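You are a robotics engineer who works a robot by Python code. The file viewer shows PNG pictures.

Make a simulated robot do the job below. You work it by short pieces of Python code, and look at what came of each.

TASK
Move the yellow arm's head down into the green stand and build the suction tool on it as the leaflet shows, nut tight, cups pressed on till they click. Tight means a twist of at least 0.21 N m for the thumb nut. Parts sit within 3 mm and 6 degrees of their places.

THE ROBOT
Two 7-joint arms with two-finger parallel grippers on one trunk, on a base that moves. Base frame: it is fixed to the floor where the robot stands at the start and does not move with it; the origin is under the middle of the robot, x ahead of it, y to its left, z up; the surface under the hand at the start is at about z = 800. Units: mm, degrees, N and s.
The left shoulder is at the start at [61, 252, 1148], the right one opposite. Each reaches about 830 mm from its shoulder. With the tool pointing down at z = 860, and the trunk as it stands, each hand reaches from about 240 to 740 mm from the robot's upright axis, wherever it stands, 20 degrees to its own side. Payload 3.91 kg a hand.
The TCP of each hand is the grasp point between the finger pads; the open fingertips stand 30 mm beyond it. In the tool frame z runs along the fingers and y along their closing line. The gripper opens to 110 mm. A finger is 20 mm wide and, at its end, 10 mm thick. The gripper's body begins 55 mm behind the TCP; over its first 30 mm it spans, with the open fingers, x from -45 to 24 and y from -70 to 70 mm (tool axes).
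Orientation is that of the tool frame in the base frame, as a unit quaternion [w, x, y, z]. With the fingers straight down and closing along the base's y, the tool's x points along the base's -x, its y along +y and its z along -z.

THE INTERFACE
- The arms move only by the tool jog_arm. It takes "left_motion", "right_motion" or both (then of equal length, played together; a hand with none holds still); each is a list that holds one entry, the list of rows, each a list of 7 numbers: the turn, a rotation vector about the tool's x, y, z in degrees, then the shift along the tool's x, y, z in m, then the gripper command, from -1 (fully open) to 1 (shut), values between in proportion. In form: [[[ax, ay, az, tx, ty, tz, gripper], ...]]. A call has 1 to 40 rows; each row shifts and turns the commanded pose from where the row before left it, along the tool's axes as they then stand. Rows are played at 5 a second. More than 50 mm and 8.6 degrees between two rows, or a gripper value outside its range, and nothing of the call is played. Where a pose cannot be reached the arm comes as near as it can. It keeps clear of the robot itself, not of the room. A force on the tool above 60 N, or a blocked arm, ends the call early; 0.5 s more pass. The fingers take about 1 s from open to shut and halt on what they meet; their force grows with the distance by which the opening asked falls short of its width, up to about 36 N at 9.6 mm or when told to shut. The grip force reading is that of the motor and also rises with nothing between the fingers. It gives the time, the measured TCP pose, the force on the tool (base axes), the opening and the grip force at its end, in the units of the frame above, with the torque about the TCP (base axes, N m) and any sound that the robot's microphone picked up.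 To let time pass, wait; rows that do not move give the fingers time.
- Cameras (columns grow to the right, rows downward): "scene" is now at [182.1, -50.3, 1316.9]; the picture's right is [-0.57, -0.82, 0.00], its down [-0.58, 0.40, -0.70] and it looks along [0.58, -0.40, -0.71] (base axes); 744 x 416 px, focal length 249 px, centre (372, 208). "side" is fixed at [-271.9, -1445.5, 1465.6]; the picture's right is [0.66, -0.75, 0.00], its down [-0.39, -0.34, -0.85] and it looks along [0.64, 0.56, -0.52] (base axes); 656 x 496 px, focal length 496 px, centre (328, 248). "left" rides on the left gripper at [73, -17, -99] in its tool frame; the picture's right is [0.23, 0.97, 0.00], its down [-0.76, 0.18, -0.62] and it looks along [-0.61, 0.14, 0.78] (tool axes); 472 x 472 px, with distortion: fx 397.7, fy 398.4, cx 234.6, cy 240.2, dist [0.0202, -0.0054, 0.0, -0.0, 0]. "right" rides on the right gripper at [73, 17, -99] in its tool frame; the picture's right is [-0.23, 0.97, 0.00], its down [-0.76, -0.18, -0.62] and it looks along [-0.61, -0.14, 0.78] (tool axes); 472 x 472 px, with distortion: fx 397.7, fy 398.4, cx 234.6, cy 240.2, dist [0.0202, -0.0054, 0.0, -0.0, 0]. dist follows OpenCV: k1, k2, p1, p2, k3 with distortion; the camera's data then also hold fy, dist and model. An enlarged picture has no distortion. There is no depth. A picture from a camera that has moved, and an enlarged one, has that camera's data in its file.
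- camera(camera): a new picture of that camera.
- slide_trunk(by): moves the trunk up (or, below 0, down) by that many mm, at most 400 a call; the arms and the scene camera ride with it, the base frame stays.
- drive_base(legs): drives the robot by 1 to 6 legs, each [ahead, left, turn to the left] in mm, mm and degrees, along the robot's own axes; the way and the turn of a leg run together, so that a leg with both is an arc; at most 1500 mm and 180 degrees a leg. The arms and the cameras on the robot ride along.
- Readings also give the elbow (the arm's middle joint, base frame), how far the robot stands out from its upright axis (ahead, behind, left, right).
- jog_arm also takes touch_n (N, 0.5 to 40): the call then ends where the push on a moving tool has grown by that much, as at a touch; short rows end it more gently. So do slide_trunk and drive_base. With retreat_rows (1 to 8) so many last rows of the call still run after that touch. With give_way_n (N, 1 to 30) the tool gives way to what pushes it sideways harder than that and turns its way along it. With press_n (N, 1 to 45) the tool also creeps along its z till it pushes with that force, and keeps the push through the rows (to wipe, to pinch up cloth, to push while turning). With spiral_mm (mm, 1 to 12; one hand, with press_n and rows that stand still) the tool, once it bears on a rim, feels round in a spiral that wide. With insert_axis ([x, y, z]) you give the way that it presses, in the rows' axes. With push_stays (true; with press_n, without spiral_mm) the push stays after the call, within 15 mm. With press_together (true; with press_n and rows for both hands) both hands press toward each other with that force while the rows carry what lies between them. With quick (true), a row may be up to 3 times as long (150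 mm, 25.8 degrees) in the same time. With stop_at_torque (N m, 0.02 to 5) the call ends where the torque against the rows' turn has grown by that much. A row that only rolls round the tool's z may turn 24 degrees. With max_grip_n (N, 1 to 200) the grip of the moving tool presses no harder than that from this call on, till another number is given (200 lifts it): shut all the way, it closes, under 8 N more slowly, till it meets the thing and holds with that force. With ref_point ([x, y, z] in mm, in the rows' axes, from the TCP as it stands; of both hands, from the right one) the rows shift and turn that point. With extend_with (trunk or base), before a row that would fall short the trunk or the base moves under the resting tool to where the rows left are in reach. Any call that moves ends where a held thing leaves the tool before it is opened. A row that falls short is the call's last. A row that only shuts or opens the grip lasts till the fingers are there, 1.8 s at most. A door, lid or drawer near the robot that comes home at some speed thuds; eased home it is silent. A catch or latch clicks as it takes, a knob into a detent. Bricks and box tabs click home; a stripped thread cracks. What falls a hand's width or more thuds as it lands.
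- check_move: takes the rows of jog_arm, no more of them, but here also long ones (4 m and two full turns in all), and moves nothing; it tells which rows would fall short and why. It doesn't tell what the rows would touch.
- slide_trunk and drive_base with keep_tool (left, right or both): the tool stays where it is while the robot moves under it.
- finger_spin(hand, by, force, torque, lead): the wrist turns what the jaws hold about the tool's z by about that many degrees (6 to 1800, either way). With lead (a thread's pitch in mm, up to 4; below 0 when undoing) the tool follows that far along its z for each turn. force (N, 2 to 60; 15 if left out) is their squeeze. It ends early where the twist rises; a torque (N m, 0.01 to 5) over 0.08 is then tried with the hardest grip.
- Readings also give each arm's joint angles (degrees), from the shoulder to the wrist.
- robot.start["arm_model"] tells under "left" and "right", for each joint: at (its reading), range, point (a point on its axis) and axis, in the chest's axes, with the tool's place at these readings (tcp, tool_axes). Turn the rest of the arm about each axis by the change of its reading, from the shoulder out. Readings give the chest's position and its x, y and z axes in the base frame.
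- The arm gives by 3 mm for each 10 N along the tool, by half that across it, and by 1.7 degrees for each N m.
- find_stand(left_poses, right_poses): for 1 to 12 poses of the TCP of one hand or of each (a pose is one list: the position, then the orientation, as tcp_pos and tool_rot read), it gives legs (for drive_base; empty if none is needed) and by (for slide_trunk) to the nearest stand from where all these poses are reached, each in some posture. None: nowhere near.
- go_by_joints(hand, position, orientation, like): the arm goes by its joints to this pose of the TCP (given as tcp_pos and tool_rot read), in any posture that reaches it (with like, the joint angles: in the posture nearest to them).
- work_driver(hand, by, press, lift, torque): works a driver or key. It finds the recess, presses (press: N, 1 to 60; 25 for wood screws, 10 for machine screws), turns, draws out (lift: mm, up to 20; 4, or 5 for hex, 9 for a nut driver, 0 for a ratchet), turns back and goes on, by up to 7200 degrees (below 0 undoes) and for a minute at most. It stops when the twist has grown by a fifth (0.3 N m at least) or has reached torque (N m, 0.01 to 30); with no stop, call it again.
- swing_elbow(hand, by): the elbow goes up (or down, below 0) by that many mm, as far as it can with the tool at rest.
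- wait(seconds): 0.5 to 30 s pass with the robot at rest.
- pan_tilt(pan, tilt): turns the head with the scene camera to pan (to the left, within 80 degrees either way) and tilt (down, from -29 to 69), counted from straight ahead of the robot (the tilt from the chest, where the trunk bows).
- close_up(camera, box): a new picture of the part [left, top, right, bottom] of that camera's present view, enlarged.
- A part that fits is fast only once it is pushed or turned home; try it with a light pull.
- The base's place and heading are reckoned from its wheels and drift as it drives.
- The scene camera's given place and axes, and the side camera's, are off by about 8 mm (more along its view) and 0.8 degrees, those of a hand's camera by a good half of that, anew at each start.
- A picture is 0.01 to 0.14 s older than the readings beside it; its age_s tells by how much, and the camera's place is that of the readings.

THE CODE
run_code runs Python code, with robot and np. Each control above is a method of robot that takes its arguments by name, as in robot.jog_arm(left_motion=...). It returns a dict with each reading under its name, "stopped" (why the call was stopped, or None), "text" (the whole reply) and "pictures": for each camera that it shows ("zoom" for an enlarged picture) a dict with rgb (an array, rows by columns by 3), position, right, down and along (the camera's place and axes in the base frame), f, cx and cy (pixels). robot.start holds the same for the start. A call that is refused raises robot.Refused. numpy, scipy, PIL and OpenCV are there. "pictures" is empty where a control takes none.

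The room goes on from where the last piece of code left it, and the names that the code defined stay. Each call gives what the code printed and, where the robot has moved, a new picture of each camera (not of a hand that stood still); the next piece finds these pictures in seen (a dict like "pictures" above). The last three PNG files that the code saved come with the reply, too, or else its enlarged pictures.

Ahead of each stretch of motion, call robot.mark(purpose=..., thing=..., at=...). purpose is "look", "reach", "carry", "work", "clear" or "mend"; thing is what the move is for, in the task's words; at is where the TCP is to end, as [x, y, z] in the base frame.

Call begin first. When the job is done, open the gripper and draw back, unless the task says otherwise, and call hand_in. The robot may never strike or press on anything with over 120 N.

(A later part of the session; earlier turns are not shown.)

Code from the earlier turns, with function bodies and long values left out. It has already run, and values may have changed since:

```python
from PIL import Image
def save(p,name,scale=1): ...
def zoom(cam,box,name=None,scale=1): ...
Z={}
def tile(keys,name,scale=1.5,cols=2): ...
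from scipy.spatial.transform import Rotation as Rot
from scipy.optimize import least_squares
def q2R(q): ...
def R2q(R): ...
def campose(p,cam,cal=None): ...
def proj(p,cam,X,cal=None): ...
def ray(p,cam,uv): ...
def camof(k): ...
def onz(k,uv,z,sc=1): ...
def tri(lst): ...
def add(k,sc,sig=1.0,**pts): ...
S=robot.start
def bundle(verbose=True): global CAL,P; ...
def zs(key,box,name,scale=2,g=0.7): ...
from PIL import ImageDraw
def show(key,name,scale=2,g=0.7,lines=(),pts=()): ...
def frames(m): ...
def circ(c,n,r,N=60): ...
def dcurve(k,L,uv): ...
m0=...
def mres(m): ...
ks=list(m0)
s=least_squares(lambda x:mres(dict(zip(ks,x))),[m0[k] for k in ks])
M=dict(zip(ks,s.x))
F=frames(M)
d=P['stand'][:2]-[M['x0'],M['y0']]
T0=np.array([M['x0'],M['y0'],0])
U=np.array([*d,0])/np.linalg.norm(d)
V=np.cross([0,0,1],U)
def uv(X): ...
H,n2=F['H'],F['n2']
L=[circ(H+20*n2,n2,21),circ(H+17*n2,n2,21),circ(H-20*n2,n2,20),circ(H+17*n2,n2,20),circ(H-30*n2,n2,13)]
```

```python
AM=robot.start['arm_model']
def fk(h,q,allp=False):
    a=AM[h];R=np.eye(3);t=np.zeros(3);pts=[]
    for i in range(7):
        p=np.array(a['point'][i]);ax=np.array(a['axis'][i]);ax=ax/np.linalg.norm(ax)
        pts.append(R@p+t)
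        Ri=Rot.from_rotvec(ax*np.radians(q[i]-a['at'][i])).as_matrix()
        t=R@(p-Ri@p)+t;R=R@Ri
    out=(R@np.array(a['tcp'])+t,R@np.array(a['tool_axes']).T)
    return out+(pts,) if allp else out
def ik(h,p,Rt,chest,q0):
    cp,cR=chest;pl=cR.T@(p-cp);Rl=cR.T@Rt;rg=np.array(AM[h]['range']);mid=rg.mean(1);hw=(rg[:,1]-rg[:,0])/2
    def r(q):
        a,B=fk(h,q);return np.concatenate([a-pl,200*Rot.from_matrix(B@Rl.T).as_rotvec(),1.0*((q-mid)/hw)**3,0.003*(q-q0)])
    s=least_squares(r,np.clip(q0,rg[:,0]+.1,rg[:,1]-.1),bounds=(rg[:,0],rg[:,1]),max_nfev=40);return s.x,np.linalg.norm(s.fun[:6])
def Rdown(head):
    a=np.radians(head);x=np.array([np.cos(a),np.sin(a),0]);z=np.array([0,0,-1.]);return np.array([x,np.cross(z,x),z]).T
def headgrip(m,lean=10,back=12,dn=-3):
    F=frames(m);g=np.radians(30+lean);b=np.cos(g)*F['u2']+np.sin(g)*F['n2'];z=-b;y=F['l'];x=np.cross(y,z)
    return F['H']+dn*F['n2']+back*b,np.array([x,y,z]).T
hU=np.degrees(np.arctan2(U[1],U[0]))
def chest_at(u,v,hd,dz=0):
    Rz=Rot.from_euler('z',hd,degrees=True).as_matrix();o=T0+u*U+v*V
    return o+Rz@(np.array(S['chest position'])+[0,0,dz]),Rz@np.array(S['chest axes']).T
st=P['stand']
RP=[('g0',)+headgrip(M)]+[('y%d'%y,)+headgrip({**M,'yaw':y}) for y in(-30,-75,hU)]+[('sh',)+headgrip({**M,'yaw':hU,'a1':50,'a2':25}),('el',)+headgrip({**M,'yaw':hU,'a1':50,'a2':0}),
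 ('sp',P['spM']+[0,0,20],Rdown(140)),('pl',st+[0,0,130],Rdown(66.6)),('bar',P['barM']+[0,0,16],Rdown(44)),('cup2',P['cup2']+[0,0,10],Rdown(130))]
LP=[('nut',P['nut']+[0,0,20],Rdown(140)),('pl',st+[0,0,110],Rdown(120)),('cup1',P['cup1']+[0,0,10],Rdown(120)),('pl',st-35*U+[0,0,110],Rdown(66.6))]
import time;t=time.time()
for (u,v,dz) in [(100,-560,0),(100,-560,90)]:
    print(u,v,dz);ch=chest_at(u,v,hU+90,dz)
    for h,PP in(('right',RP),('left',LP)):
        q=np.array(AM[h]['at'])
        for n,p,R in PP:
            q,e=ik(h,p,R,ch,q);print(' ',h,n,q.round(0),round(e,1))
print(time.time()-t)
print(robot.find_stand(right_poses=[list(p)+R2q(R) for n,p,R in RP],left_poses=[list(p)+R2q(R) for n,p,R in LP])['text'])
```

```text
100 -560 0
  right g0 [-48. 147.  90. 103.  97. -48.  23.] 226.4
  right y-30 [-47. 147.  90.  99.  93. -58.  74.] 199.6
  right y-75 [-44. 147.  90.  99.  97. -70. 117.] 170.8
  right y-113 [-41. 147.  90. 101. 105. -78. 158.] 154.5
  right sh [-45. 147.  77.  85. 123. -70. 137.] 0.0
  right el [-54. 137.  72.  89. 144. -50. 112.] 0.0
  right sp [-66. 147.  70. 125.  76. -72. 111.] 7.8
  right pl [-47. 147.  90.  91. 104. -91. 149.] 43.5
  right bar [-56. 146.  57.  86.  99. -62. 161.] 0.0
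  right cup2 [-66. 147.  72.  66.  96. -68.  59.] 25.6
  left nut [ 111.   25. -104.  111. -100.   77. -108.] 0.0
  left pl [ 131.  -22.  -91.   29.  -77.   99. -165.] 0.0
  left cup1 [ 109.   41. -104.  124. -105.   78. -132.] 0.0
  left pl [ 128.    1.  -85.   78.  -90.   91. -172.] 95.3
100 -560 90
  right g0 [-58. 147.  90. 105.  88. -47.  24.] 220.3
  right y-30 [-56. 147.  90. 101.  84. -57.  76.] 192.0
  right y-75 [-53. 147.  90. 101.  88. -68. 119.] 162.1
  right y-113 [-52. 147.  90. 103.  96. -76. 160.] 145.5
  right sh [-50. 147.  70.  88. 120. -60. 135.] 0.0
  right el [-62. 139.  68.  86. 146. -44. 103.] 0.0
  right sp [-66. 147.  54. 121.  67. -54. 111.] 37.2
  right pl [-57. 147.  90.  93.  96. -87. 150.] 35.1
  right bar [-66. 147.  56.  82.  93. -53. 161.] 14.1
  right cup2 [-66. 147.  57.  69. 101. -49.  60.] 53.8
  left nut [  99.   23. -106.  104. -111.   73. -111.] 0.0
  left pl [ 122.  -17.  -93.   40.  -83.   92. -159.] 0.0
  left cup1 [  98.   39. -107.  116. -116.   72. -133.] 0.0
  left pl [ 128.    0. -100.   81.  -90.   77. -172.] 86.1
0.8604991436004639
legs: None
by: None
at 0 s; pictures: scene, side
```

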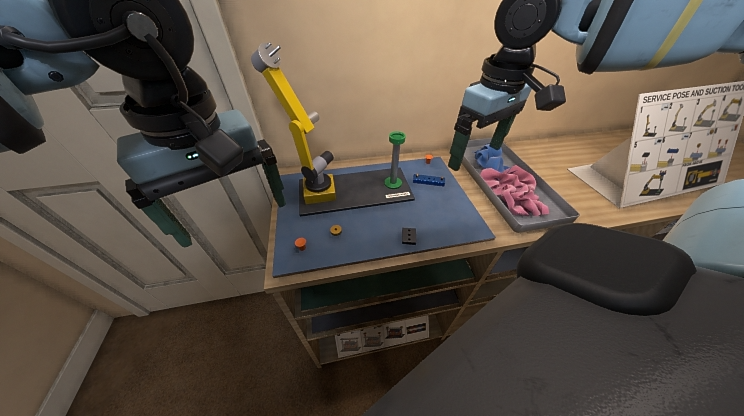

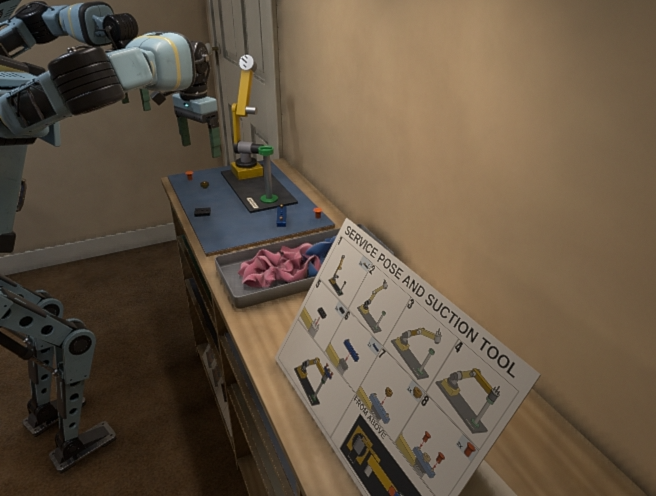

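```python
def foregrip(m,lean=60,s=42,back=14,flip=False):
    F=frames(m);g=np.radians(30+lean);b=np.cos(g)*F['u2']+np.sin(g)*F['n2'];z=-b;y=F['l']*(-1 if flip else 1);x=np.cross(y,z)
    return F['H']-s*F['u2']+back*b,np.array([x,y,z]).T
SEQ=[M]+[{**M,'yaw':y} for y in(-10,-45,-80,hU)]+[{**M,'yaw':hU,'a1':50,'a2':25},{**M,'yaw':hU,'a1':50,'a2':0}]
Q0={'left':np.array([120,20,-90,80,-70,80,-60.]),'right':np.array([120,20,-90,80,70,-80,30.])}
def marg(h,q):
    rg=np.array(AM[h]['range']);return np.minimum(q-rg[:,0],rg[:,1]-q).min()
print(fk('right',Q0['right']),fk('left',Q0['left']))
ch0=(np.array(S['chest position']),np.array(S['chest axes']).T)
rng=np.random.default_rng(0)
for h in('right','left'):
    rg=np.array(AM[h]['range'])
    for i in range(10):
        q,e=ik(h,np.array([450,-200 if h=='right' else 200,1080]),Rdown(180),ch0,rng.uniform(rg[:,0],rg[:,1]))
        if e<1: print(h,q.round(0))
```

```text
(array([605.44, -90.03, 134.99]), array([[-0.53, -0.31,  0.79],
       [-0.53,  0.85, -0.02],
       [-0.66, -0.43, -0.61]])) (array([509.39,  25.94,  79.55]), array([[-0.56, -0.78,  0.29],
       [-0.82,  0.48, -0.32],
       [ 0.11, -0.41, -0.9 ]]))
right [ -27.  138.   65.  111.  -64.   82. -119.]
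right [ 134.   45.  -91.  111.  -73.   96. -113.]
right [ 136.   45.  -93.  111.  -73.   95. -114.]
right [133.  46. -90. 111. 106. -97.  67.]
left [-24. 139.  61. 111. 117. -80.  60.]
left [ 131.   45.  -88.  111.  -75.   98. -113.]
left [132.  45. -89. 111. 106. -98.  67.]
left [132.  45. -88. 111. 105. -98.  67.]
left [132.  45. -88. 111. 105. -98.  67.]
at 0 s; pictures: none, as the robot has not moved
```

```python
Q0={'left':np.array([131,45,-88,111,-75,98,-113.]),'right':np.array([133,46,-90,111,106,-97,30.])}
for lean in (10,25):
 for (u,v,dz) in [(60,-500,0),(60,-500,90),(0,-480,90)]:
    print(lean,u,v,dz);ch=chest_at(u,v,hU+90,dz)
    q=Q0['right']
    for m in SEQ:
        q,e=ik('right',*headgrip(m,lean),ch,q);print('  ',q.round(0),round(e,1))
    if lean==10:
      for h,PP in(('right',RP[6:]),('left',LP)):
        q=Q0[h]
        for n,p,R in PP:
            q,e=ik(h,p,R,ch,q);print(' ',h,n,q.round(0),round(e,1))
```

```text
10 60 -500 0
   [137. -14. -85.  43. 102. -95.   9.] 0.0
   [137. -11. -87.  44.  99. -97.  42.] 0.0
   [139.  -4. -92.  53. 101. -99.  78.] 0.0
   [ 143.    2.  -97.   64.  108. -102.  117.] 0.0
   [ 147.    6. -101.   73.  118. -102.  155.] 0.0
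   [123.  46. -84. 102. 111. -79. 147.] 0.0
   [ 96.  55. -67. 104. 117. -64. 130.] 0.0
  right sp [ 100.   42. -100.  138.   67.  -85.  115.] 0.0
  right pl [140.  34. -96.  96. 110. -95. 152.] 0.0
  right bar [ 96.  50. -83. 102.  76. -84. 164.] 0.0
  right cup2 [102.  41. -88.  75.  82. -81.  61.] 0.0
  left nut [ 110.   18. -105.  118. -103.   78.  -95.] 0.0
  left pl [ 133.  -20.  -91.   45.  -73.   97. -151.] 0.0
  left cup1 [ 109.   34. -107.  132. -108.   79. -116.] 0.0
  left pl [ 125.   -6.  -79.   78.  -90.   98. -172.] 67.7
10 60 -500 90
   [128.  -9. -87.  55.  97. -88.  15.] 0.0
   [129.  -6. -90.  56.  94. -90.  49.] 0.0
   [131.  -0. -94.  63.  95. -93.  85.] 0.0
   [135.   5. -98.  73. 101. -95. 123.] 0.0
   [ 140.    8. -103.   81.  111.  -94.  160.] 0.0
   [112.  47. -84. 105. 102. -73. 146.] 0.0
   [ 83.  53. -64. 101. 111. -60. 123.] 0.0
  right sp [ 81.  41. -96. 128.  51. -84. 107.] 0.0
  right pl [121.  36. -86. 101.  95. -96. 156.] 0.0
  right bar [ 77.  45. -71.  94.  63. -82. 159.] 0.0
  right cup2 [ 90.  36. -81.  66.  74. -76.  56.] 0.0
  left nut [  98.   17. -108.  110. -115.   75.  -98.] 0.0
  left pl [ 123.  -18.  -93.   52.  -81.   90. -147.] 0.0
  left cup1 [  96.   33. -110.  123. -121.   75. -119.] 0.0
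  left pl [ 124.   -5.  -93.   81.  -90.   85. -172.] 60.7
10 0 -480 90
   [128.   4. -88.  75.  98. -87.  22.] 0.0
   [130.   7. -91.  75.  95. -89.  55.] 0.0
   [133.  12. -95.  79.  96. -92.  89.] 0.0
   [136.  16. -99.  87. 102. -94. 125.] 0.0
   [ 141.   18. -104.   94.  111.  -93.  162.] 0.0
   [111.  57. -83. 109. 104. -74. 140.] 0.0
   [ 83.  62. -66. 102. 119. -61. 114.] 0.0
  right sp [ 74.  54. -91. 134.  48. -83. 100.] 0.0
  right pl [ 116.   46.  -79.  108.   94. -100.  152.] 0.0
  right bar [ 73.  54. -67.  97.  65. -80. 153.] 0.0
  right cup2 [ 88.  44. -79.  69.  75. -75.  52.] 0.0
  left nut [  97.    7. -108.  105. -114.   77.  -93.] 0.0
  left pl [ 122.  -23.  -90.   50.  -85.   88. -143.] 20.1
  left cup1 [  97.   21. -111.  120. -120.   76. -110.] 0.0
  left pl [ 123.  -14.  -92.   72.  -90.   85. -172.] 58.7
25 60 -500 0
   [132.  -2. -80.  67.  93. -82.  21.] 0.0
   [136.  -1. -85.  67.  86. -88.  56.] 0.0
   [141.  -2. -93.  67.  89. -96.  88.] 0.0
   [ 146.   -3. -102.   66.  101. -104.  119.] 0.0
   [ 150.   -4. -108.   65.  118. -110.  151.] 0.0
   [133.  38. -94. 100. 109. -85. 152.] 0.0
   [109.  52. -78. 104. 110. -70. 140.] 0.0
25 60 -500 90
   [123.   1. -83.  75.  85. -76.  25.] 0.0
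   [127.   1. -88.  75.  78. -83.  62.] 0.0
   [132.   1. -96.  75.  82. -91.  95.] 0.0
   [ 138.   -1. -104.   74.   95.  -99.  127.] 0.0
   [ 142.   -2. -110.   74.  112. -103.  158.] 0.0
   [125.  39. -98. 103. 101. -77. 152.] 0.0
   [ 96.  51. -77. 103. 102. -64. 135.] 0.0
25 0 -480 90
   [123.  12. -83.  90.  85. -77.  29.] 0.0
   [128.  12. -89.  90.  79. -83.  65.] 0.0
   [134.  12. -97.  90.  83. -91.  98.] 0.0
   [ 140.   10. -105.   89.   96.  -98.  131.] 0.0
   [ 145.    9. -112.   89.  113. -100.  161.] 0.0
   [120.  50. -92. 109.  98. -82. 149.] 0.0
   [ 93.  60. -74. 106. 105. -66. 129.] 0.0
at 0 s; pictures: none, as the robot has not moved
```

```python
RP2=RP[6:]+[('nut',P['nut']+[0,0,20],Rdown(180)),('cup1',P['cup1']+[0,0,10],Rdown(150)),('pc1',st-35*U+[0,0,130],Rdown(66.6)),('pc2',st+35*U+[0,0,130],Rdown(66.6))]
for (u,v,hd) in [(90,-520,0),(70,-510,-12),(50,-510,-23)]:
    print(u,v,hd,T0+u*U+v*V);ch=chest_at(u,v,hd,0)
    q=Q0['right']
    q,e=ik('right',*headgrip(M,18,110),ch,q);print('  pre',q.round(0),round(e,1))
    for m in SEQ:
        q,e=ik('right',*headgrip(m,18),ch,q);print('  ',q.round(0),round(e,1),uv(ch[0]+ch[1]@fk('right',q,True)[2][3]))
    for n,p,R in RP2:
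            q,e=ik('right',p,R,ch,q);print(' ',n,q.round(0),round(e,1),uv(ch[0]+ch[1]@fk('right',q,True)[2][3]))
Z['s_full']=robot.start['pictures']['scene'];Z['d_full']=robot.start['pictures']['side']
print('leaflet top',uv(tri([('s_full',1,(639,93)),('d_full',1,(347,219))])[0]))
print('toe',onz('d_legs',(265,660),0,1.6))
zs('d_cup',[300,200,335,226],'a.png',1.3);zs('d_nut',[180,165,220,195],'b.png',1.3);zs('s_bar',[405,148,455,192],'c.png',1.6)
```

```text
90 -520 0 [ 192.62 -112.88    0.  ]
  pre [144.  23. -83.  76. 103. -98.  30.] 0.0
   [135.  23. -85.  81.  96. -90.  32.] 0.0 [ 273.93  -48.05 1254.6 ]
   [139.  25. -91.  81.  93. -95.  66.] 0.0 [ 286.46  -53.37 1270.91]
   [ 144.   27.  -98.   83.   97. -101.   99.] 0.0 [ 300.79  -62.04 1291.19]
   [ 149.   28. -106.   87.  106. -106.  133.] 0.0 [ 312.12  -73.21 1312.01]
   [ 155.   27. -112.   89.  120. -106.  168.] 0.0 [ 316.26  -86.6  1333.35]
   [125.  73. -81. 118. 107. -88. 161.] 0.0 [ 532.49 -128.29 1171.98]
   [ 92.  89. -65. 121. 117. -57. 138.] 0.0 [ 587.5  -199.19 1145.73]
  sp [ 83.  62. -87. 144.  65. -89. 122.] 25.3 [ 491.22 -109.95 1051.19]
  pl [ 140.   64.  -92.  113.  108. -104.  165.] 0.0 [ 495.33 -104.53 1218.31]
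  bar [ 64.  82. -56. 118.  76. -78. 172.] 0.0 [ 572.72 -181.21 1101.7 ]
  cup2 [ 84.  76. -71.  96.  81. -79.  70.] 0.0 [ 547.3  -148.42 1098.38]
  nut [105.  31. -99. 123.  74. -83.  94.] 0.0 [ 313.99  -35.88 1086.56]
  cup1 [105.  15. -99. 111.  76. -82. 128.] 0.0 [ 220.98  -44.9  1083.41]
  pc1 [ 142.   58.  -95.  111.  109. -101.  168.] 0.0 [ 469.16  -90.8  1233.65]
  pc2 [ 139.   69.  -90.  114.  107. -106.  161.] 0.0 [ 519.28 -121.48 1206.  ]
70 -510 -12 [209.74 -98.49   0.  ]
  pre [144.   9. -81.  65. 104. -96.  22.] 0.0
   [134.   9. -83.  70.  97. -89.  25.] 0.0 [ 263.61  -87.13 1257.02]
   [137.  11. -89.  71.  93. -92.  58.] 0.0 [ 274.4   -91.39 1271.69]
   [142.  13. -96.  73.  96. -98.  92.] 0.0 [ 288.06  -99.17 1291.82]
   [ 147.   14. -103.   77.  106. -104.  126.] 0.0 [ 299.13 -110.26 1313.77]
   [ 152.   14. -109.   80.  120. -105.  160.] 0.0 [ 303.   -123.29 1334.81]
   [128.  58. -87. 110. 108. -85. 156.] 0.0 [ 524.95 -153.06 1192.87]
   [ 99.  71. -70. 113. 114. -63. 138.] 0.0 [ 576.97 -208.7  1119.37]
  sp [ 94.  53. -96. 144.  63. -87. 120.] 1.2 [ 508.23 -149.72 1061.65]
  pl [141.  49. -96. 105. 109. -98. 158.] 0.0 [ 487.39 -138.58 1246.83]
  bar [ 88.  66. -76. 111.  75. -83. 168.] 0.0 [ 563.29 -200.16 1079.13]
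  cup2 [ 98.  59. -84.  86.  81. -81.  66.] 0.0 [ 531.36 -161.55 1090.65]
  nut [ 107.   20. -101.  116.   76.  -81.   87.] 0.0 [ 324.6  -71.4 1092.3]
  cup1 [ 105.    4. -100.  105.   77.  -82.  121.] 0.0 [ 235.29  -79.95 1082.91]
  pc1 [141.  43. -97. 103. 110. -96. 161.] 0.0 [ 460.48 -125.93 1257.98]
  pc2 [ 141.   54.  -95.  106.  108. -100.  155.] 0.0 [ 511.87 -154.07 1237.97]
50 -510 -23 [217.67 -80.13   0.  ]
  pre [144.  -5. -79.  51. 104. -96.  12.] 0.0
   [134.  -5. -82.  57.  98. -88.  15.] 0.0 [ 240.12 -137.05 1256.52]
   [136.  -4. -86.  57.  93. -91.  48.] 0.0 [ 248.78 -139.05 1266.3 ]
   [140.  -1. -93.  60.  95. -97.  82.] 0.0 [ 262.85 -143.73 1282.66]
   [ 144.    1. -100.   64.  104. -103.  117.] 0.0 [ 275.57 -152.53 1303.6 ]
   [ 149.    2. -105.   68.  117. -106.  151.] 0.0 [ 281.32 -163.32 1323.24]
   [128.  43. -88.  99. 109. -84. 148.] 0.0 [ 504.03 -187.47 1204.12]
   [102.  54. -72. 102. 113. -69. 133.] 0.0 [ 552.33 -230.41 1106.74]
  sp [100.  44. -99. 137.  67. -85. 112.] 0.0 [ 511.   -197.81 1073.45]
  pl [139.  35. -96.  94. 110. -96. 150.] 0.0 [ 465.38 -178.71 1260.66]
  bar [ 97.  51. -84. 100.  77. -83. 162.] 0.0 [ 540.38 -225.42 1074.68]
  cup2 [102.  41. -87.  72.  82. -81.  58.] 0.0 [ 495.9  -182.38 1086.92]
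  nut [ 107.   11. -101.  110.   78.  -81.   78.] 0.0 [ 332.94 -119.02 1092.87]
  cup1 [103.  -4. -98.  99.  76. -85. 112.] 0.0 [ 248.56 -126.29 1070.65]
  pc1 [140.  30. -97.  92. 111. -94. 152.] 0.0 [ 439.3  -167.07 1267.11]
  pc2 [139.  40. -97.  95. 109. -97. 146.] 0.0 [ 488.98 -192.45 1255.6 ]
leaflet top [ 824.1   -57.52 1062.85]
toe [  98.91 -144.35    0.  ]
at 0 s; pictures: a.png, b.png, c.png
```

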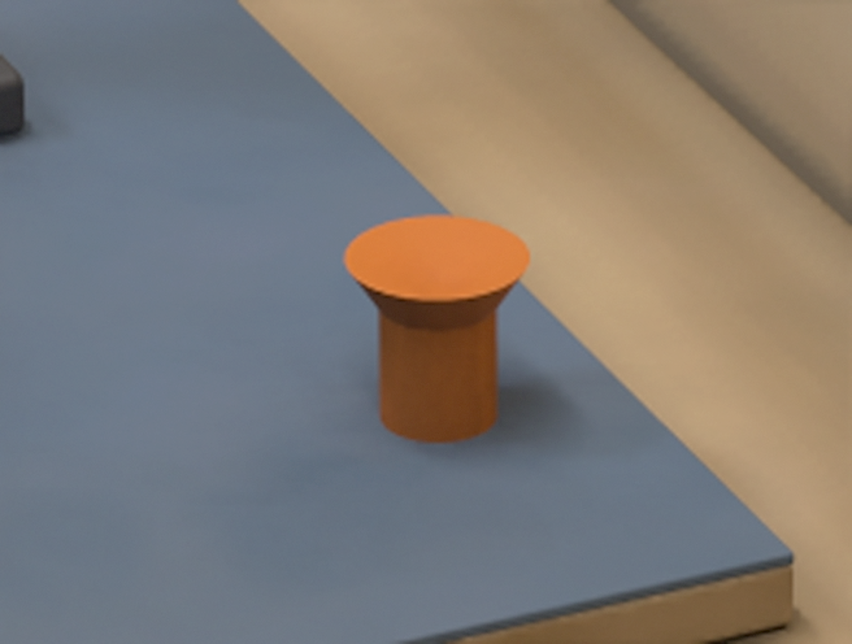

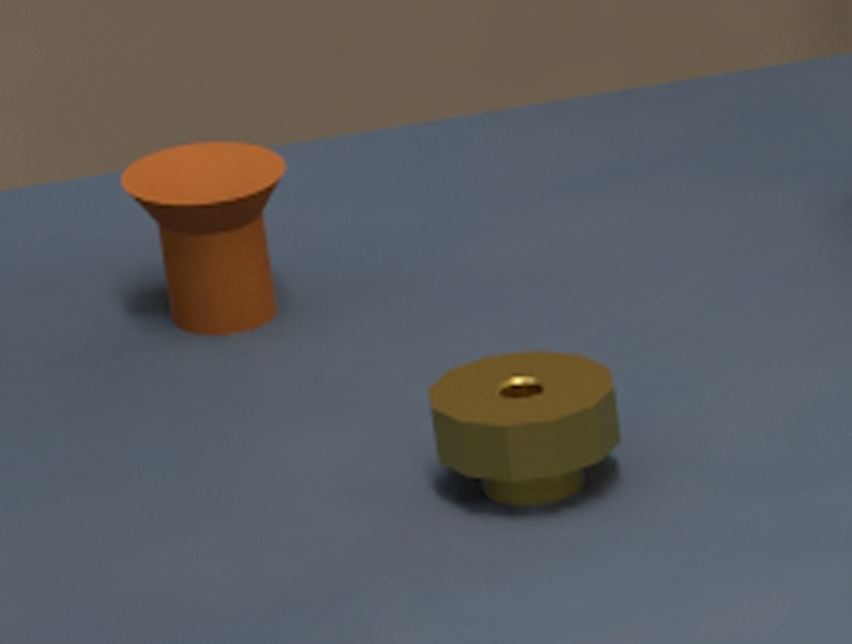

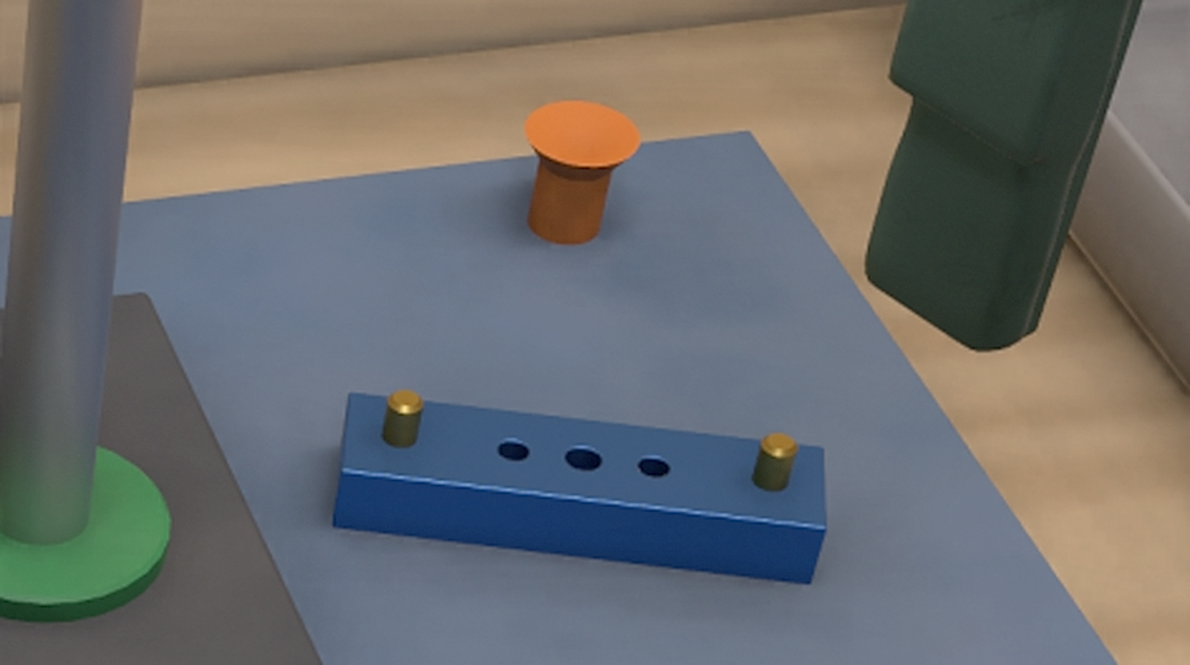

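```python
Z['s_rw']=zoom('scene',[420,0,744,180]);Z['d_rw']=zoom('side',[90,15,270,165]);Z['s_lw']=zoom('scene',[0,0,330,250])
def toolwire(h,St):
    p=np.array(St[h+'_tcp_pos']);R=q2R(St[h+'_tool_rot']);L=[]
    for z in(-55,-85): L.append([p+R@np.array(c) for c in[(-45,-70,z),(24,-70,z),(24,70,z),(-45,70,z),(-45,-70,z)]])
    L.append(circ(p+R@[0,0,-190],R[:,2],60));L.append([p,p+R@[0,0,-190]])
    return L
show('s_rw','a.png',1.8,lines=toolwire('right',S));show('d_rw','b.png',1.8,lines=toolwire('right',S));show('s_lw','c.png',1.8,lines=toolwire('left',S))
```

```text
at 0 s; pictures: a.png, b.png, c.png
```

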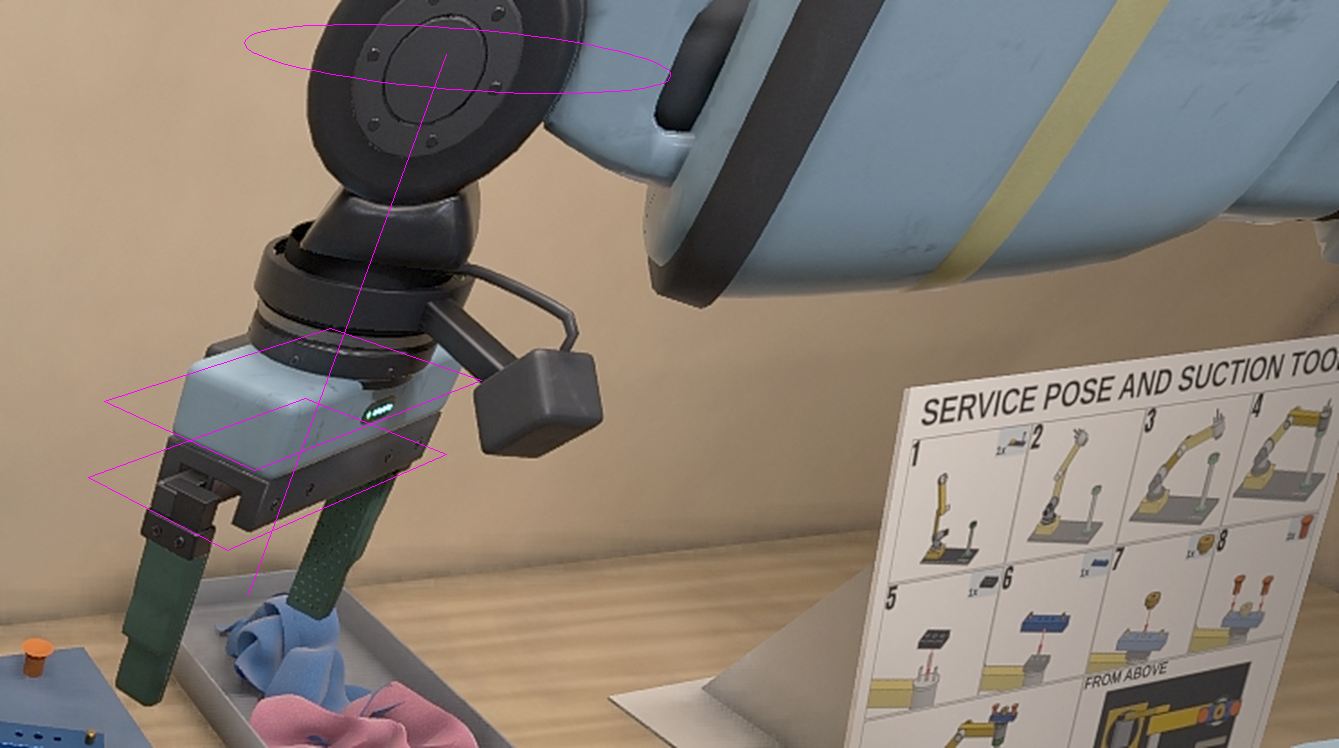

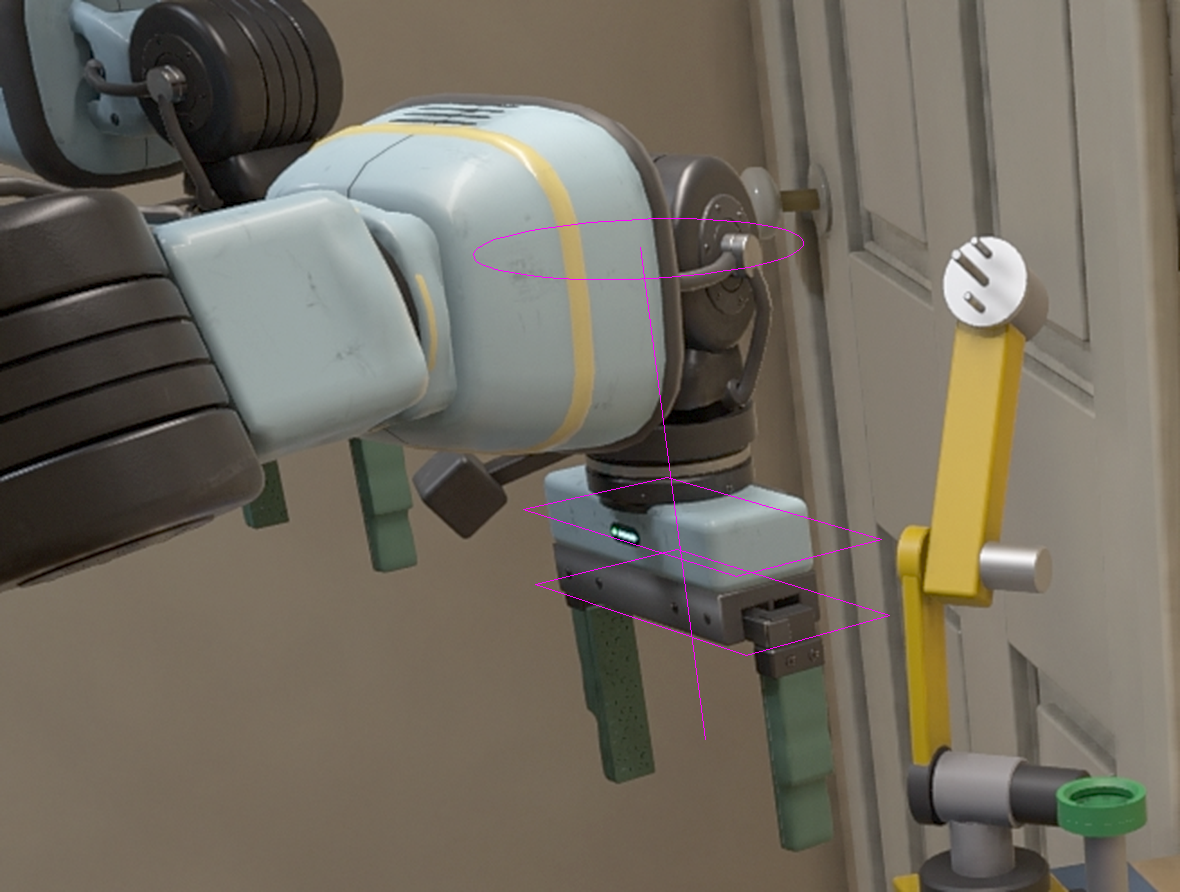

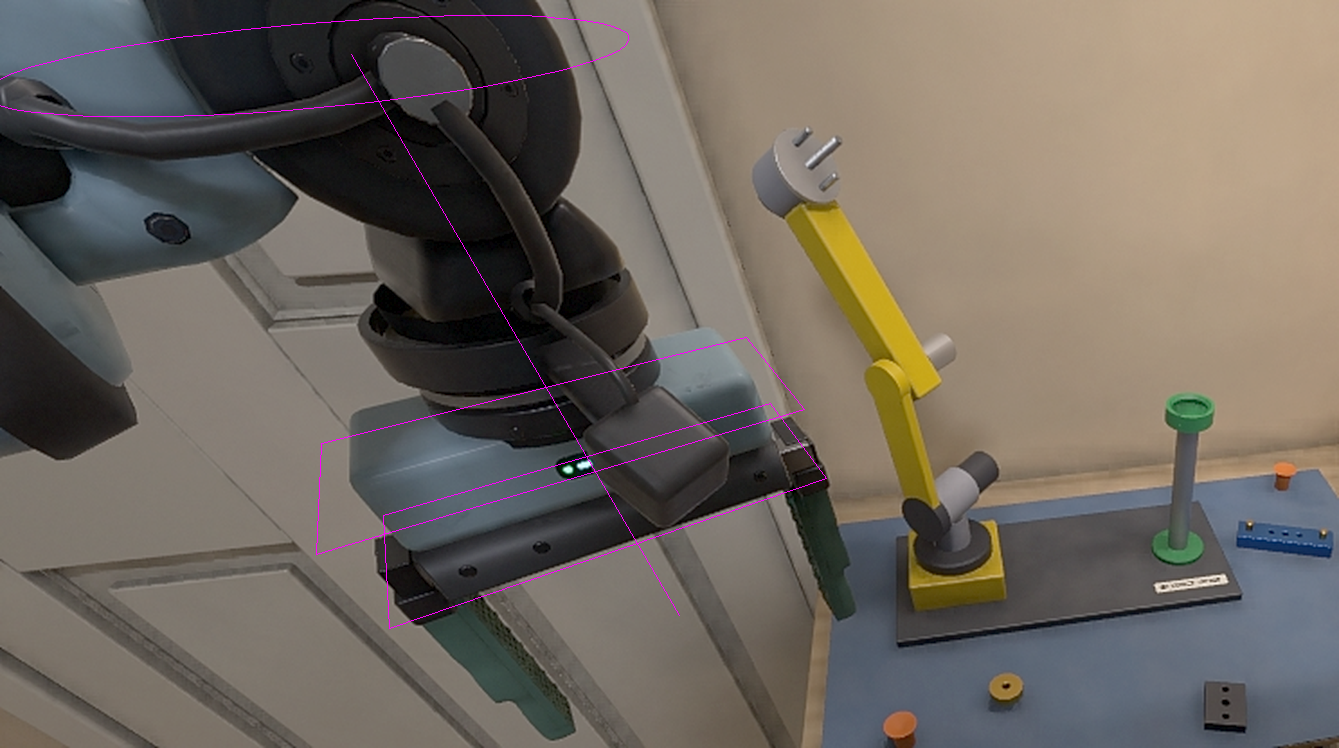

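```python
RP3=[('sp',P['spM']+[0,0,20],Rdown(140)),('pl',st+[0,0,130],Rdown(246.6)),('bar',P['barM']+[0,0,16],Rdown(224)),('cup2',P['cup2']+[0,0,10],Rdown(170)),('pc2',st+35*U+[0,0,130],Rdown(246.6))]
LP3=[('nut',P['nut']+[0,0,20],Rdown(200)),('pl',st+[0,0,130],Rdown(200)),('cup1',P['cup1']+[0,0,10],Rdown(230)),('pl',st-35*U+[0,0,130],Rdown(246.6))]
Q0['left']=np.array([131,45,-88,111,-75,98,0.])
for (u,v,hd) in [(110,-510,-23.4),(160,-540,-23.4)]:
    print(u,v,hd,T0+u*U+v*V);ch=chest_at(u,v,hd,0)
    for flip in(False,True):
      q=Q0['left'].copy();q[6]=110 if flip else -60;print(' flip',flip)
      for m in SEQ:
        q,e=ik('left',*foregrip(m,60,flip=flip),ch,q);print('  ',q.round(0),round(e,1),uv(ch[0]+ch[1]@fk('left',q,True)[2][3]))
    q=Q0['right'];print(' right head')
    for m in SEQ:
        q,e=ik('right',*headgrip(m,20),ch,q);print('  ',q.round(0),round(e,1))
    for h,PP in(('right',RP3),('left',LP3)):
        q=Q0[h]
        for n,p,R in PP:
            q,e=ik(h,p,R,ch,q);print(' ',h,n,q.round(0),round(e,1),uv(ch[0]+ch[1]@fk(h,q,True)[2][3]))
```

```text
110 -510 -23.4 [ 193.87 -135.2     0.  ]
 flip False
   [ 152.   11. -119.  103. -104.  105.  -50.] 0.0 [-180.88 -171.22 1330.05]
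   [ 143.   27. -107.  118. -129.   90.  -74.] 0.0 [-269.79 -169.98 1281.01]
   [ 126.   42.  -88.  123. -134.   66. -109.] 0.0 [-341.77 -185.03 1196.23]
   [ 119.   48.  -81.  116.  -99.   41. -162.] 0.0 [-368.81 -203.69 1165.5 ]
   [ 138.   47. -106.  121.  -90.   21. -172.] 81.9 [-366.07 -215.92 1233.85]
   [ 124.   18.  -87.  101.  -90.   68. -172.] 59.7 [-214.25 -126.29 1198.21]
   [ 124.    4.  -91.   88.  -90.   88. -172.] 63.7 [-133.18 -118.39 1197.65]
 flip True
   [ 151.   12. -118.  103. -105.  106.  130.] 0.0 [-182.81 -169.41 1326.83]
   [ 145.   27. -109.  118. -128.   89.  107.] 0.0 [-267.32 -173.05 1289.49]
   [ 123.   42.  -85.  123. -134.   67.   69.] 0.0 [-341.45 -183.12 1186.1 ]
   [ 107.   46.  -67.  116. -102.   49.   16.] 0.0 [-360.41 -196.85 1122.51]
   [104.  41. -61. 101. -63.  61. -36.] 0.0 [-339.63 -182.45 1105.29]
   [122.  15. -84.  87. -77.  74. -18.] 0.0 [-200.78 -121.76 1184.68]
   [128.  -1. -97.  72. -76.  87. -18.] 0.0 [-108.39 -123.13 1215.12]
 right head
   [135. -17. -81.  41.  96. -86.  11.] 0.0
   [136. -16. -85.  42.  89. -90.  45.] 0.0
   [139. -14. -91.  45.  91. -98.  79.] 0.0
   [ 143.  -12.  -98.   49.  101. -106.  114.] 0.0
   [ 146.  -11. -104.   53.  115. -111.  149.] 0.0
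   [129.  33. -90.  96. 109. -83. 154.] 0.0
   [106.  46. -76. 102. 109. -66. 142.] 0.0
  right sp [ 103.   31. -102.  131.   70.  -84.  119.] 0.0 [ 508.15 -157.29 1075.67]
  right pl [136.  26. -92.  90. 108. -97. -25.] 0.0 [ 479.82 -155.27 1255.31]
  right bar [104.  43. -93.  99.  79. -80. -10.] 0.0 [ 567.48 -191.63 1091.63]
  right cup2 [104.  35. -89.  72.  82. -81.  25.] 0.0 [ 527.21 -164.96 1087.19]
  right pc2 [136.  31. -93.  92. 108. -97. -28.] 0.0 [ 507.14 -166.96 1253.08]
  left nut [ 109.   28. -104.  122. -104.   79.  -40.] 0.0 [-270.78 -143.15 1105.63]
  left pl [137. -11. -94.  55. -69.  95. -70.] 0.0 [ -50.85 -148.   1261.41]
  left cup1 [ 105.   45. -102.  134. -110.   81.  -15.] 0.0 [-356.7  -198.5  1092.41]
  left pl [137.  -4. -94.  64. -68.  94. -22.] 0.0 [ -90.51 -140.85 1267.12]
160 -540 -23.4 [ 146.49 -169.19    0.  ]
 flip False
   [ 149.   19. -119.  102. -112.  104.  -56.] 0.0 [-176.1  -199.86 1311.86]
   [ 142.   35. -108.  116. -132.   84.  -81.] 0.0 [-260.17 -215.65 1267.38]
   [ 124.   49.  -88.  119. -131.   59. -118.] 0.0 [-321.72 -238.8  1186.06]
   [ 123.   53.  -86.  111.  -90.   37. -172.] 8.8 [-338.3  -254.48 1177.05]
   [ 158.   34. -144.   93. -164.  -49.  -96.] 0.0 [-262.38 -251.31 1324.03]
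   [ 160.    5. -147.   91. -164.  -37.  -83.] 50.8 [-105.05 -223.34 1363.06]
   [ 164.   -4. -147.   97. -164.  -28.  -78.] 125.3 [ -50.47 -237.83 1375.71]
 flip True
   [ 148.   20. -117.  102. -112.  105.  123.] 0.0 [-178.42 -198.06 1307.53]
   [ 135.   37. -100.  116. -135.   89.   95.] 0.0 [-266.48 -207.66 1236.52]
   [ 116.   48.  -77.  119. -132.   63.   57.] 0.0 [-319.09 -233.44 1155.65]
   [104.  49. -63. 109. -93.  50.   2.] 0.0 [-327.58 -243.77 1114.81]
   [105.  44. -62.  93. -56.  66. -45.] 0.0 [-303.9  -222.49 1112.81]
   [121.  21. -84.  84. -75.  76. -26.] 0.0 [-181.34 -158.49 1182.49]
   [128.   6. -98.  73. -77.  88. -24.] 0.0 [ -94.47 -151.17 1214.08]
 right head
   [137. -23. -90.  32. 105. -76.   7.] 30.3
   [137. -23. -90.  30.  94. -82.  41.] 28.3
   [137. -23. -90.  30.  87. -93.  73.] 23.7
   [ 138.  -23.  -90.   29.   88. -106.  105.] 18.4
   [ 140.  -23.  -95.   30.  100. -115.  140.] 14.3
   [128.  23. -89.  84. 108. -83. 152.] 0.0
   [107.  36. -76.  93. 106. -66. 143.] 0.0
  right sp [ 105.   22. -101.  121.   73.  -82.  118.] 0.0 [ 508.13 -165.7  1082.26]
  right pl [135.  15. -92.  77. 107. -97. -28.] 0.0 [ 471.76 -168.15 1255.27]
  right bar [105.  33. -94.  90.  81. -80. -10.] 0.0 [ 569.2  -189.72 1090.72]
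  right cup2 [104.  24. -89.  60.  82. -82.  23.] 0.0 [ 520.81 -169.5  1084.13]
  right pc2 [134.  21. -90.  80. 106. -99. -29.] 0.0 [ 502.03 -172.57 1246.43]
  left nut [ 108.   37. -102.  121. -104.   79.  -51.] 0.0 [-267.27 -197.58 1103.12]
  left pl [136.  -4. -95.  57. -69.  95. -75.] 0.0 [ -38.02 -169.15 1261.49]
  left cup1 [ 102.   54.  -98.  130. -108.   81.  -28.] 0.0 [-343.95 -265.75 1093.46]
  left pl [136.   2. -94.  65. -70.  96. -27.] 0.0 [ -75.88 -164.92 1261.65]
at 0 s; pictures: none, as the robot has not moved
```

```python
from scipy.spatial.transform import Slerp
ST=dict(robot.start)
def upd(r,pr=True,hands=('left','right')):
    global ST
    ST.update({k:v for k,v in r.items() if k!='pictures'})
    if pr:
        skip=('chest axes','stands out','trunk travel','head pan')+tuple(h+'_' for h in('left','right') if h not in hands)
        print(' | '.join(l for l in r['text'].split('\n') if not l.startswith(skip)))
    return r
def pose(h): return np.array(ST[h+'_tcp_pos'],float),q2R(ST[h+'_tool_rot'])
def gcmd(op): return float(np.clip(1-2*op/110,-1,1))
def rows_from(p0,R0,poses,gs):
    rows=[]
    if np.isscalar(gs): gs=[gs]*len(poses)
    for (p,R),g in zip(poses,gs):
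        rows.append([*map(float,np.degrees(Rot.from_matrix(R0.T@R).as_rotvec())),*map(float,R0.T@(p-p0)/1000),float(g)]);p0,R0=p,R
    return rows
def ease(n):
    t=np.arange(1,n+1)/n;return 0.5*t+0.5*(3*t*t-2*t**3)
def path(p0,R0,wps,v=35,w=6.5,blend=0.3):
    # wps: list of (p,R); smooth path through (near) the waypoints
    ps=[p0]+[np.array(p,float) for p,R in wps];Rs=[R0]+[R for p,R in wps]
    L=[max(np.linalg.norm(ps[i+1]-ps[i])/v,np.degrees(Rot.from_matrix(Rs[i].T@Rs[i+1]).magnitude())/w,1e-3) for i in range(len(wps))]
    tt=np.concatenate([[0],np.cumsum(L)]);n=max(1,int(np.ceil(tt[-1])));sl=Slerp(tt,Rot.from_matrix(Rs));ps=np.array(ps)
    out=[]
    for t in ease(n)*tt[-1]:
        t=min(t,tt[-1]);b=min(blend*2,t,tt[-1]-t);ts=np.linspace(t-b,t+b,9)
        out.append((np.array([np.interp(ts,tt,ps[:,k]).mean() for k in range(3)]),sl(t).as_matrix()))
    return out
GR={'left':-1.,'right':-1.}
def go(h,wps,g=None,v=35,w=6.5,still=0,check=False,blend=0.3,**kw):
    p0,R0=pose(h);pp=path(p0,R0,wps,v,w,blend);pp+=[pp[-1]]*still
    g=GR[h] if g is None else g
    rows=rows_from(p0,R0,pp,g)
    if check: print(len(rows),robot.check_move(**{h+'_motion':[rows]})['text']);return
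    GR[h]=g
    return upd(robot.jog_arm(**{h+'_motion':[rows]},**kw),hands=(h,))
bu,bv,bh=130,-520,hU+90
Rz=Rot.from_euler('z',bh,degrees=True).as_matrix();bo=T0+bu*U+bv*V
for back,dv in[(110,-70),(90,-90)]:
    p,R=foregrip(M,60,42,back,True);p=p+dv*V
    pr,Rr=Rz.T@(p-bo),Rz.T@R
    q,e=ik('left',pr,Rr,ch0,np.array([150,15,-115,105,-105,105,125.]));print(uv(p),pr,q,e,ch0[0]+ch0[1]@fk('left',q,True)[2][3],pr-190*Rr[:,2])
qs=np.array(S['left_joint angles'])
for t in np.linspace(0,1,6): print(ch0[0]+ch0[1]@fk('left',qs+(q-qs)*t)[0])
way=[(ch0[0]+ch0[1]@fk('left',qs+(q-qs)*t)[0],Rot.from_matrix(ch0[1]@fk('left',qs+(q-qs)*t)[1]).as_matrix()) for t in(.25,.5,.75)]+[(pr,Rr)]
go('left',way,g=gcmd(70),w=6.8,check=True)
```

```text
[  27.86  -93.27 1171.16] [ 426.73  102.14 1171.16] [ 163.67    5.75 -110.7   114.46  -84.77  110.53  141.34] 0.006171773664763678 [ 292.83  257.66 1388.69] [ 321.24  -24.15 1266.14]
[  14.56 -102.16 1161.16] [ 417.84  115.44 1161.16] [ 163.55    7.44 -111.15  118.49  -84.7   110.21  143.99] 0.006271189258994311 [ 293.3   267.61 1387.81] [ 312.35  -10.86 1256.14]
[ 472.11  -30.28 1083.19]
[ 458.27   -3.34 1092.12]
[ 447.31   25.91 1104.09]
[ 437.85   56.17 1119.67]
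[ 428.47   86.33 1138.85]
[ 417.86  115.44 1161.16]
36 every row is in reach
at 0 s; pictures: scene, side
```

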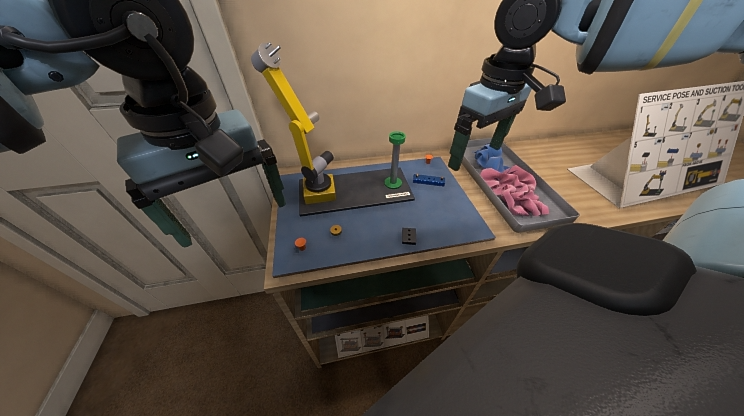

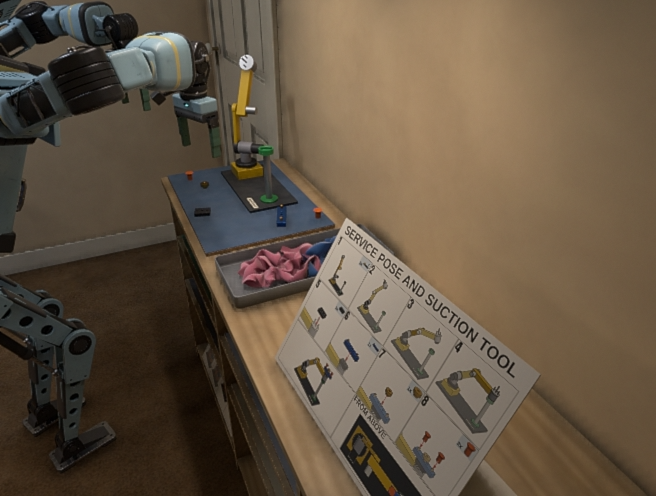

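```python
p,R=foregrip(M,60,42,100,True);p=p-35*V-15*U
pr,Rr=Rz.T@(p-bo),Rz.T@R
q,e=ik('left',pr,Rr,ch0,np.array([150,15,-115,105,-105,105,125.]));print(uv(p),pr,q,e)
way=[(ch0[0]+ch0[1]@fk('left',qs+(q-qs)*t)[0],Rot.from_matrix(ch0[1]@fk('left',qs+(q-qs)*t)[1]).as_matrix()) for t in(.25,.5,.75)]+[(pr,Rr)]
robot.mark(purpose='reach',thing="the yellow arm",at=[float(x) for x in p])
go('left',way,g=gcmd(70),w=6.8)
print(pose('left')[0]-pr,np.degrees(Rot.from_matrix(pose('left')[1]@Rr.T).as_rotvec()))
```

```text
[   6.21  -52.72 1166.16] [ 467.28  123.79 1166.16] [ 160.51    9.38 -113.69  111.59  -91.88  109.21  135.94] 0.00564315634312216
clock: 7.4 | left_tcp_pos: [465.6, 123.7, 1165.3] | left_tool_rot: [-0.208, 0.785, 0.366, 0.454] | left_contact_force: [0.3, 0.6, 0.0] | left_ft_torque: [0.0, 0.0, 0.03] | left_opening: 70.1 | left_grip_force: 0.0 | left_joint angles: [164.2, 7.7, -117.3, 111.8, -89.4, 104.5, 136.1] | left_elbow: [289.2, 271.1, 1386.6] | left joints allow a turn about the tool's z of: [300.0, -30.0] | robot x, y, heading: [1.2, 0.7, 0.2] | chest position: [43.0, 0.4, 1156.8]
[-1.68 -0.09 -0.86] [-0.27 -0.2  -0.33]
at 7 s; pictures: scene, left, side
```

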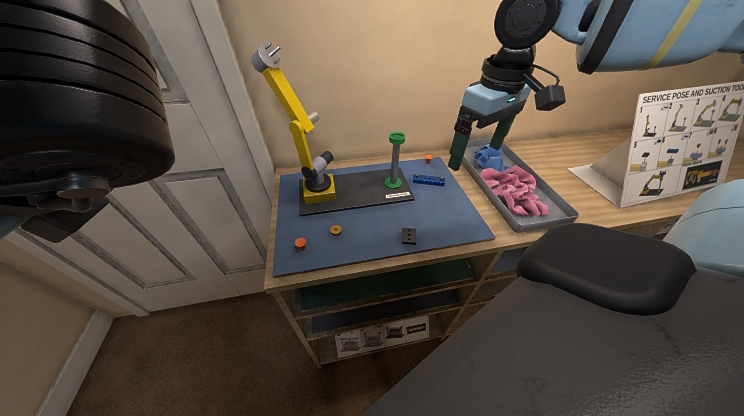

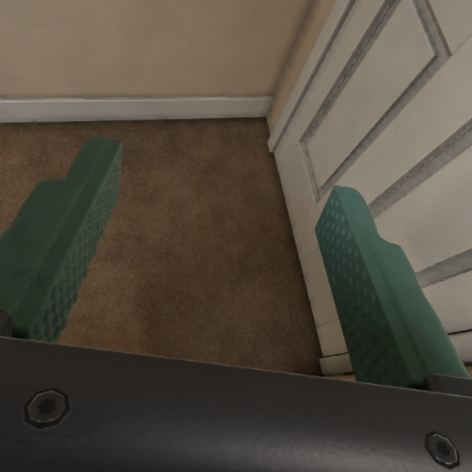

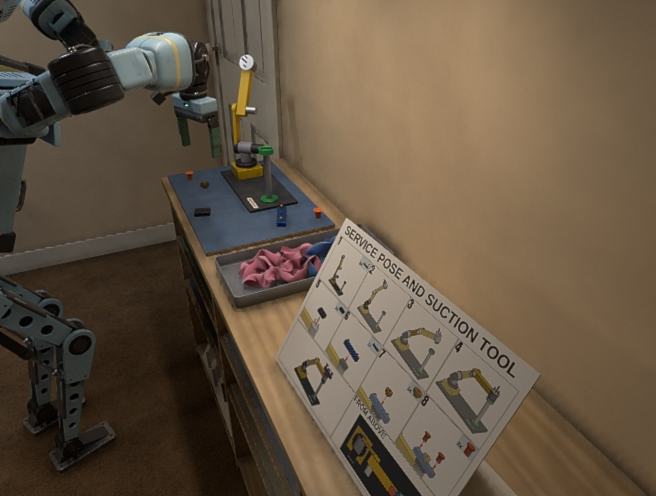

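```python
Z['l_f3']=zoom('left',[50,110,180,240]);Z['l_f4']=zoom('left',[270,160,400,290]);S70=dict(ST)
th=np.radians(bh-0.2);A=np.array([[np.sin(th),-(1-np.cos(th))],[1-np.cos(th),np.sin(th)]])/th
leg=np.linalg.solve(A,bo[:2]-[1.2,0.7]);print(bo,leg)
robot.mark(purpose='reach',thing="the yellow arm",at=[float(x) for x in p])
upd(robot.drive_base(legs=[[float(leg[0]),float(leg[1]),float(bh-0.2)]]))
upd(robot.pan_tilt(pan=-8,tilt=48),pr=False)
print(uv(pose('left')[0]))
tile(['l_f3','l_f4'],'a.png',1.5)
```

```text
[ 176.75 -149.59    0.  ] [ 203.99 -112.05]
clock: 13.6 | left_tcp_pos: [644.6, -203.8, 1166.5] | left_tool_rot: [-0.122, 0.841, 0.212, 0.483] | left_contact_force: [0.2, 0.0, 1.1] | left_ft_torque: [0.02, 0.04, 0.0] | left_opening: 70.1 | left_grip_force: 0.0 | left_joint angles: [164.1, 7.4, -117.3, 111.4, -89.0, 104.8, 136.1] | left_elbow: [534.7, -4.5, 1387.9] | right_tcp_pos: [374.0, -703.2, 1065.1] | right_tool_rot: [0.0, 0.19, 0.982, 0.0] | right_contact_force: [-1.9, -0.8, -0.5] | right_ft_torque: [0.02, 0.03, 0.01] | right_opening: 110.0 | right_grip_force: 0.0 | right_joint angles: [14.1, 111.2, 16.6, 112.8, 110.7, -85.7, 27.2] | right_elbow: [64.2, -702.1, 1268.2] | robot x, y, heading: [165.1, -141.5, -22.0] | chest position: [206.9, -157.4, 1156.4] | stops so far: 1 | stopped in leg 1: the robot was blocked (the scanner: something stands in the base's way); the commanded pose is now the measured one
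[  -5.88  -69.05 1166.4 ]
at 15 s; pictures: scene, right, left, side, a.png
```

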